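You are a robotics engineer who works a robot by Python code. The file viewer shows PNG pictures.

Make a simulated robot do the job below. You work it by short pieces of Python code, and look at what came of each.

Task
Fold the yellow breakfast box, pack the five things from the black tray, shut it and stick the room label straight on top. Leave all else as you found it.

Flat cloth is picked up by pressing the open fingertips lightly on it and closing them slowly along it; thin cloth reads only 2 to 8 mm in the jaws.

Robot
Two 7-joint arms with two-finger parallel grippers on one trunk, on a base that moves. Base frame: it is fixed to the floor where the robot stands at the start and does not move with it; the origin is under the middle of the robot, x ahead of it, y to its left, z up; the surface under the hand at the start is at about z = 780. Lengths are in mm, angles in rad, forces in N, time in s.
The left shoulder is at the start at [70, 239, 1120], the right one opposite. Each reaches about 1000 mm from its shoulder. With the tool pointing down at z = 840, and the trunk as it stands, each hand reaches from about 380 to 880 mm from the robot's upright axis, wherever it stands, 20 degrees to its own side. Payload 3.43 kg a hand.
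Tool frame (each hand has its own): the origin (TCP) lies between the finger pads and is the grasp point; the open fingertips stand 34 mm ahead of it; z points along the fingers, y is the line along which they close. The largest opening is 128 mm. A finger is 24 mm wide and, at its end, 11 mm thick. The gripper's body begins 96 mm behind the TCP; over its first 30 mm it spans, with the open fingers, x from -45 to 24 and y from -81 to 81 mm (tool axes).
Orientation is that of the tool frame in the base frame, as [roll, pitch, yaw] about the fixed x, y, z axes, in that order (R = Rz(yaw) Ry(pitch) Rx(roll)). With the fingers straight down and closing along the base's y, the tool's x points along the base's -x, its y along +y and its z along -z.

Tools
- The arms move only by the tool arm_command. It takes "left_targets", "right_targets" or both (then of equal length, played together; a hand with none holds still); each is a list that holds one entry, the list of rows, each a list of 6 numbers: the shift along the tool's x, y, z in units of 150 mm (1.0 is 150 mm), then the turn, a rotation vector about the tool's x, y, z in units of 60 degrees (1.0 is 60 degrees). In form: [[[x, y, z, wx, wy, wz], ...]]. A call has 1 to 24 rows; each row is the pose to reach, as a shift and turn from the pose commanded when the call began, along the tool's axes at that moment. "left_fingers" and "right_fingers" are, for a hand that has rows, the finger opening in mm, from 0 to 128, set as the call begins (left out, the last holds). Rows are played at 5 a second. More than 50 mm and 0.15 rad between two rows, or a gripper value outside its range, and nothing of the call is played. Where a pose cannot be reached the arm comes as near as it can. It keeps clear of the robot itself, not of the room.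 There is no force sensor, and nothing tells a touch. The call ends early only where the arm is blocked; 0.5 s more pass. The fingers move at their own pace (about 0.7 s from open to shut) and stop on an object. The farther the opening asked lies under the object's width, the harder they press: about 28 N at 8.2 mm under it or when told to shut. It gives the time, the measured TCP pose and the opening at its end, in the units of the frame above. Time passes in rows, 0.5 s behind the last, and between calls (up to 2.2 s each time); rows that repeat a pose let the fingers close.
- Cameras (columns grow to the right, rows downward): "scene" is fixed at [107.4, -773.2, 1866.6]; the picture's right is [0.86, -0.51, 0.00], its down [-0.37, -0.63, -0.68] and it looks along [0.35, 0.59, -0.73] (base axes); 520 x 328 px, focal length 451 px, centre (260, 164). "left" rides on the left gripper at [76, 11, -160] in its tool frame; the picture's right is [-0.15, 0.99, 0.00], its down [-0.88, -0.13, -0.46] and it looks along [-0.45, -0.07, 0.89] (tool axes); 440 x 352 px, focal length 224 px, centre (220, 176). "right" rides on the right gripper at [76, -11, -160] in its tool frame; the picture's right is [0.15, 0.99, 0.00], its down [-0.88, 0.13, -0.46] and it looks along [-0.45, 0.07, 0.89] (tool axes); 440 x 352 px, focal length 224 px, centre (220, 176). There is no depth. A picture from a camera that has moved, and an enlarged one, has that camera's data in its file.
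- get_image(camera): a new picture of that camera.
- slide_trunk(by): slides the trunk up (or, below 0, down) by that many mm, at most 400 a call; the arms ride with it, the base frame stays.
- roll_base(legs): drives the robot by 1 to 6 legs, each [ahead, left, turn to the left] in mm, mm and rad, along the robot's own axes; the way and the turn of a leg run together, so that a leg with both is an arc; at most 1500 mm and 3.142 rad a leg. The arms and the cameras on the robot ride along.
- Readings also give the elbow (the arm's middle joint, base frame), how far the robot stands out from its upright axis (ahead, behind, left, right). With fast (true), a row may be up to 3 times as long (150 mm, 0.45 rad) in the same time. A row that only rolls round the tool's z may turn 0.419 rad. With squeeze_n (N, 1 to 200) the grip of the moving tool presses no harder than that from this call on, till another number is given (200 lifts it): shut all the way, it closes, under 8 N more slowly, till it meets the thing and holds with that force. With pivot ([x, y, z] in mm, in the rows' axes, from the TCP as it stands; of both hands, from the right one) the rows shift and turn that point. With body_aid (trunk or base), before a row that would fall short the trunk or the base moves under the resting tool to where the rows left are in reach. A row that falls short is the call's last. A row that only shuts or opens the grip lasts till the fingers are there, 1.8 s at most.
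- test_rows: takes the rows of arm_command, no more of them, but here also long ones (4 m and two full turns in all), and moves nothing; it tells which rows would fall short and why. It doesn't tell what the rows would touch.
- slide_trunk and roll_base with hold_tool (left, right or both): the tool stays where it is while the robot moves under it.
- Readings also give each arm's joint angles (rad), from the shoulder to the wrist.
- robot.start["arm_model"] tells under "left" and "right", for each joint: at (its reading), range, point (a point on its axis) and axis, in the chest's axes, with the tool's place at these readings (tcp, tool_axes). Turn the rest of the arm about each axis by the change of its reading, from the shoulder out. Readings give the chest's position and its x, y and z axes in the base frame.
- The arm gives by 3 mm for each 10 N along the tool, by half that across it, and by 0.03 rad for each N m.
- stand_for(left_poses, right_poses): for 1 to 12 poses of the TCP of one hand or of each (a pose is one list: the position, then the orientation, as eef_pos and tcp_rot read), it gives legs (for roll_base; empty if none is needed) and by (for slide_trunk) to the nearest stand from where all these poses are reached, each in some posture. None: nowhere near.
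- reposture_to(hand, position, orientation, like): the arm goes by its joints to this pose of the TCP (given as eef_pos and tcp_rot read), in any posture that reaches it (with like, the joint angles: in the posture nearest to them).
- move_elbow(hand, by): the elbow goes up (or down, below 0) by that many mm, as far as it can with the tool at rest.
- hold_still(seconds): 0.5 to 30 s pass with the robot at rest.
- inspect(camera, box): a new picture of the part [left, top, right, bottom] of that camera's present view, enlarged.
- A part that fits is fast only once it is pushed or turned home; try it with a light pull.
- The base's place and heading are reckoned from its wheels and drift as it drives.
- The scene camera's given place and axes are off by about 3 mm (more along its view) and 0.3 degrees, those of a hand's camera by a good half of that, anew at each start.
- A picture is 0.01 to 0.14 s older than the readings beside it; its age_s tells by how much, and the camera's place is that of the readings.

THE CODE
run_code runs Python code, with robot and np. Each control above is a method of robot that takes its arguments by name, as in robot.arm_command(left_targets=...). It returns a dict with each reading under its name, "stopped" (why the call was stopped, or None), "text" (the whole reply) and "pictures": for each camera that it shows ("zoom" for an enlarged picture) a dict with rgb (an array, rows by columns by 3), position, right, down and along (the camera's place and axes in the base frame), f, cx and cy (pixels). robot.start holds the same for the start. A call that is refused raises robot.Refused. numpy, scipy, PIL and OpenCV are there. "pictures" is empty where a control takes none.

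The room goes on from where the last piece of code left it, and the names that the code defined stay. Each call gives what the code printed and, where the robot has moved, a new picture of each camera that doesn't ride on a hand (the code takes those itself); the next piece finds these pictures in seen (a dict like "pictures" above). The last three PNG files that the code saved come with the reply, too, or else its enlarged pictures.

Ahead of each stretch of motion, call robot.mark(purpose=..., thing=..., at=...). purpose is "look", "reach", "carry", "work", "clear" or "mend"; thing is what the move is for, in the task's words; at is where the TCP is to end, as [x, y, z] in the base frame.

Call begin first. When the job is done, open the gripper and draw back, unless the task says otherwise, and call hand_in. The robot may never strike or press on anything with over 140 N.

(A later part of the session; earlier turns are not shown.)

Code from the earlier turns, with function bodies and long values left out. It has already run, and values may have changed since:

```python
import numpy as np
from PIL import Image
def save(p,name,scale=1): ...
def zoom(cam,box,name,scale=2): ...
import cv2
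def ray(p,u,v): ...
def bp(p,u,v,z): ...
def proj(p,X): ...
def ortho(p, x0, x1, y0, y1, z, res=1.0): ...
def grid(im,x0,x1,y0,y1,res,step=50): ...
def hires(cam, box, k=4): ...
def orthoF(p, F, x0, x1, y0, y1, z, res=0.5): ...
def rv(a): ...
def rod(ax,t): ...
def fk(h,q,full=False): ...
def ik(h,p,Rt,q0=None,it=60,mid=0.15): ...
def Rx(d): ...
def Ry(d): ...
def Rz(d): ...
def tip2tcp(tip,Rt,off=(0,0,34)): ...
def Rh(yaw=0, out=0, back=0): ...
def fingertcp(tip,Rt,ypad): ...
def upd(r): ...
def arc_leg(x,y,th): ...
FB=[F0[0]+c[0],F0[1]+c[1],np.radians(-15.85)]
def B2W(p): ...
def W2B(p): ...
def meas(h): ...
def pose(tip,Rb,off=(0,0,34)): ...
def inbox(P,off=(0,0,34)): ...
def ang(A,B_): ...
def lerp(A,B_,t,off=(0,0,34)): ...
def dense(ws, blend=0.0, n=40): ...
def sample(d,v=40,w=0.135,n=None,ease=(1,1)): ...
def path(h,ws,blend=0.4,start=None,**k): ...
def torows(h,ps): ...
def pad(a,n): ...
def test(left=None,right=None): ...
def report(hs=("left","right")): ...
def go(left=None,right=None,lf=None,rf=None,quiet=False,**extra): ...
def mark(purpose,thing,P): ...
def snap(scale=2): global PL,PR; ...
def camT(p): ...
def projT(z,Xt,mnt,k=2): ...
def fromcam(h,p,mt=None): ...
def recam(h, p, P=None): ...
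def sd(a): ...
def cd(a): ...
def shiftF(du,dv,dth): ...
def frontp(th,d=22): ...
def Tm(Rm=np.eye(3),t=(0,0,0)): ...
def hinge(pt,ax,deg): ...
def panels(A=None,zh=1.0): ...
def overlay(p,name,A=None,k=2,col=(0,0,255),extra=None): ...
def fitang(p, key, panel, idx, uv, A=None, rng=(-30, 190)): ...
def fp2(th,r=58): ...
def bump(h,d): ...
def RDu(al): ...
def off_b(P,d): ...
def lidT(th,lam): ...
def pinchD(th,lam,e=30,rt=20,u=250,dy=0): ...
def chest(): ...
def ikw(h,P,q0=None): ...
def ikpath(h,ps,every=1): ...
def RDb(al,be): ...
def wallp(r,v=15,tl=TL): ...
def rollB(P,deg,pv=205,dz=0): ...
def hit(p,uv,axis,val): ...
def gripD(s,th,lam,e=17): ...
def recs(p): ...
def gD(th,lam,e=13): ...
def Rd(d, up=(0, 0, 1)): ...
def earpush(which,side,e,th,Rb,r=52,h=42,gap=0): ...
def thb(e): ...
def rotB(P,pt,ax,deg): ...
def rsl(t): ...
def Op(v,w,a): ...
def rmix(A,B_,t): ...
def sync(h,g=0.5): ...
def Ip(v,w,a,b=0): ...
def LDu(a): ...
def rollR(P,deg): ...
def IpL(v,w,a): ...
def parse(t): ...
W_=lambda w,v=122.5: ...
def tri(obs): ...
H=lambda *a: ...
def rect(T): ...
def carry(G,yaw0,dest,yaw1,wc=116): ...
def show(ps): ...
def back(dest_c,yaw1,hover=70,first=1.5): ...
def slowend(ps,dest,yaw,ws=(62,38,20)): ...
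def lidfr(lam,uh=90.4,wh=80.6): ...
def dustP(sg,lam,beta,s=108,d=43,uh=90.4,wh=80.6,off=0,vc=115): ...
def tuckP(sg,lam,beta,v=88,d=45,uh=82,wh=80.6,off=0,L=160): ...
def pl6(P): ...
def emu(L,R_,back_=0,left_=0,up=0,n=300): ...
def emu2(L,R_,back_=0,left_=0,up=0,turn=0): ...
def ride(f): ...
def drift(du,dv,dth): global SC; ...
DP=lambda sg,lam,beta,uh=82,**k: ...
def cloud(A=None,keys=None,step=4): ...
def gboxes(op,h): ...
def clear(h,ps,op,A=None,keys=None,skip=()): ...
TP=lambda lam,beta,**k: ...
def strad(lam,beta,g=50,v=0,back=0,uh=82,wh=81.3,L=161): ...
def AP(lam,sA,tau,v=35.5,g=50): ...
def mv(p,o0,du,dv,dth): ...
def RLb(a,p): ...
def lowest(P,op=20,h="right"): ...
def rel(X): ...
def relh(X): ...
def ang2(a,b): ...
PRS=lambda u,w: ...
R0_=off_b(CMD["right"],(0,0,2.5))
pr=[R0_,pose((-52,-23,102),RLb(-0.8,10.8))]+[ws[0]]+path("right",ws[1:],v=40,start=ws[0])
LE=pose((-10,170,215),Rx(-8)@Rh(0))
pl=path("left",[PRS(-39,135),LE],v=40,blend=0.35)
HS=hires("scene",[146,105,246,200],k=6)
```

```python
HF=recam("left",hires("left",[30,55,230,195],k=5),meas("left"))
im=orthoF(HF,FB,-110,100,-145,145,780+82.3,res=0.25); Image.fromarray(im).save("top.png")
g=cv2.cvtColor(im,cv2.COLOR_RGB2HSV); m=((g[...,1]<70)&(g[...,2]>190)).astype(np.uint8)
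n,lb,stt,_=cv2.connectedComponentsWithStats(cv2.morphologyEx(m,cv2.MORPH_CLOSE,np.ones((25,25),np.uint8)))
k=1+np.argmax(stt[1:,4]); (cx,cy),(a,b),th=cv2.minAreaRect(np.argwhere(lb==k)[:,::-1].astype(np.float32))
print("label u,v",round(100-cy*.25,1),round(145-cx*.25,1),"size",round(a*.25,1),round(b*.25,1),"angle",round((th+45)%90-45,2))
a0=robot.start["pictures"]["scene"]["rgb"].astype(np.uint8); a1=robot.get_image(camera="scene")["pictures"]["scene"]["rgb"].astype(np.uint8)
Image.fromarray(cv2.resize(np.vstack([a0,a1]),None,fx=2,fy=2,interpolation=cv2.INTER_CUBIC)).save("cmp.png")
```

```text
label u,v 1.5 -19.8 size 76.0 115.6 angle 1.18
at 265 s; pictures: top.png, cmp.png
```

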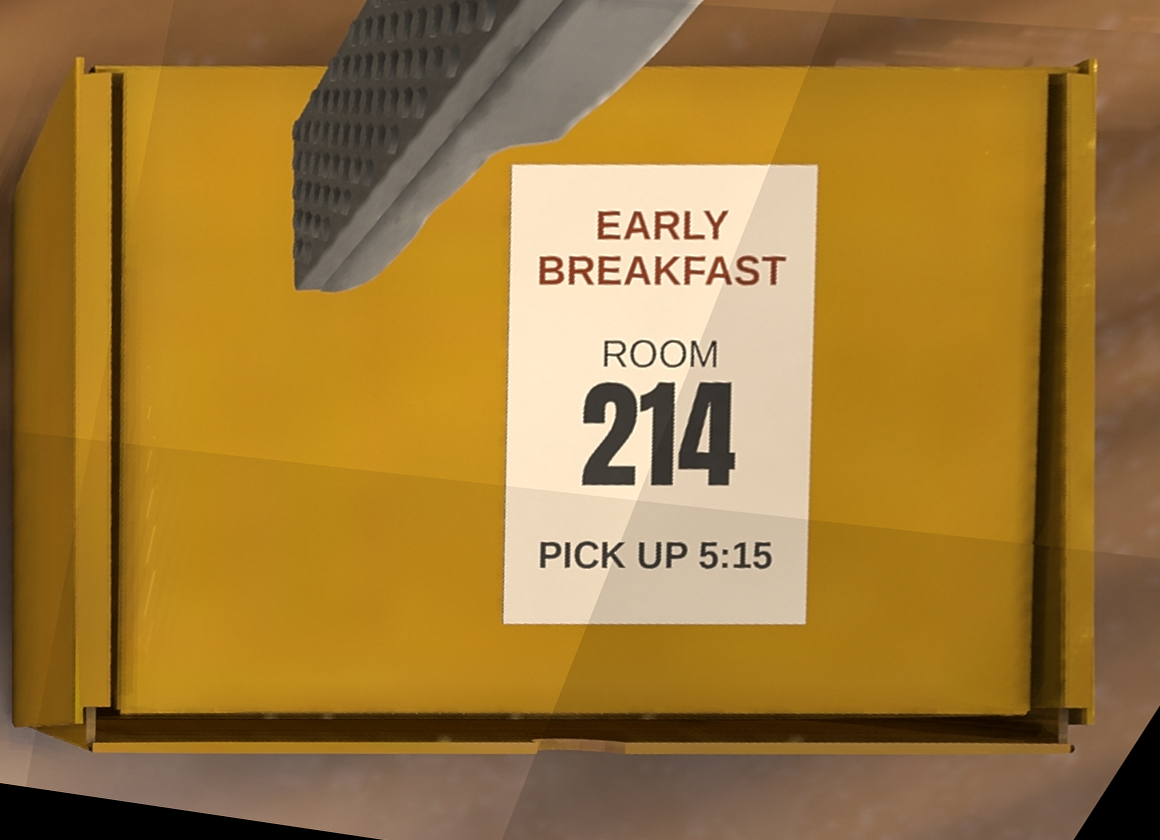

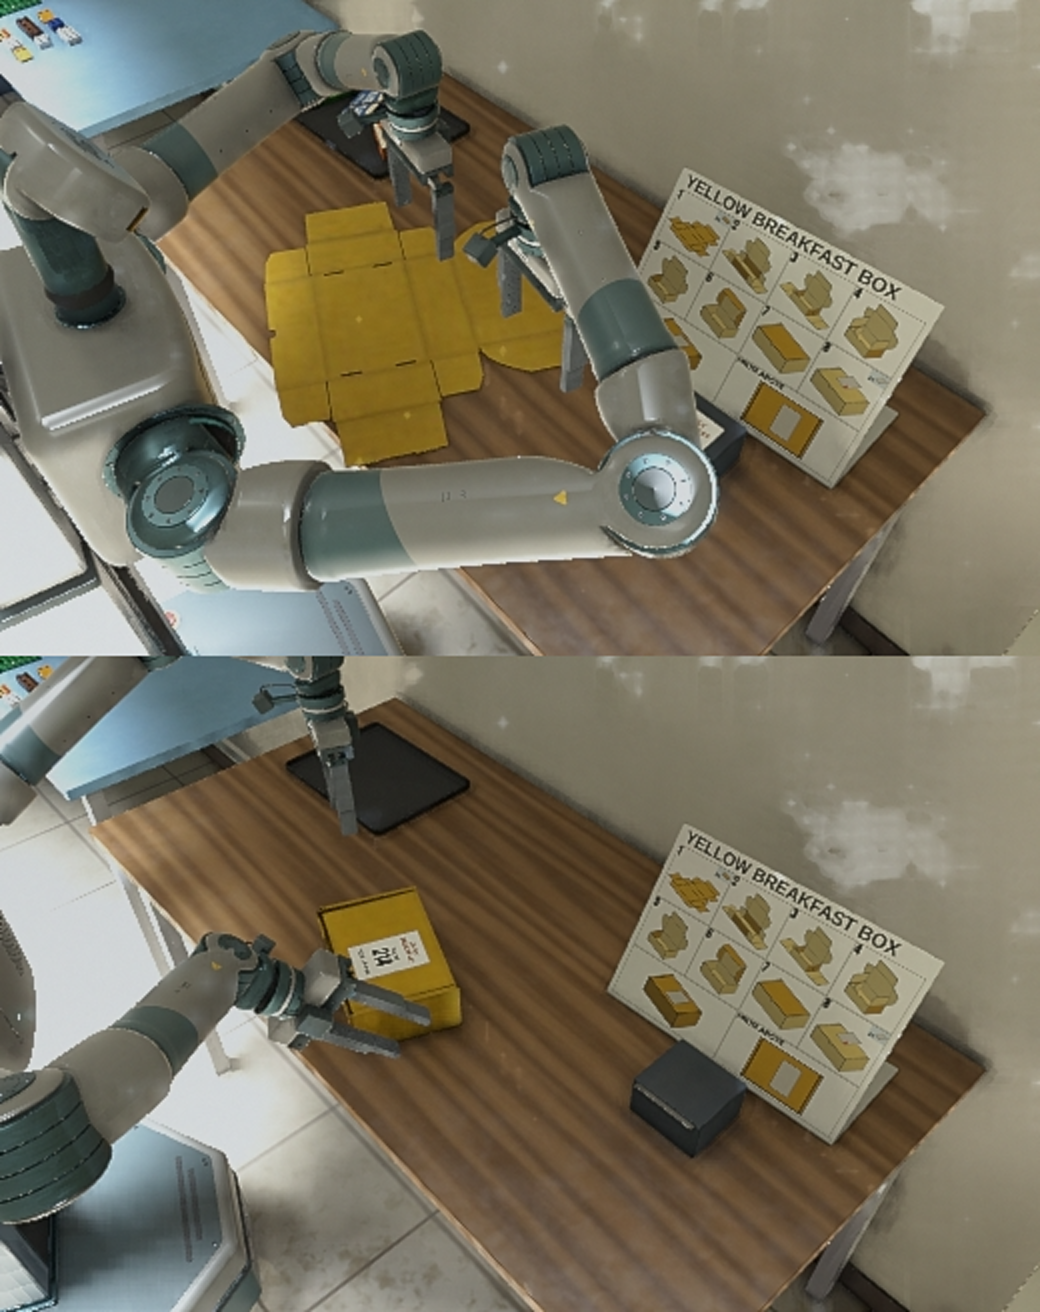

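Request:
hand_in()

```text
Handed in.
```

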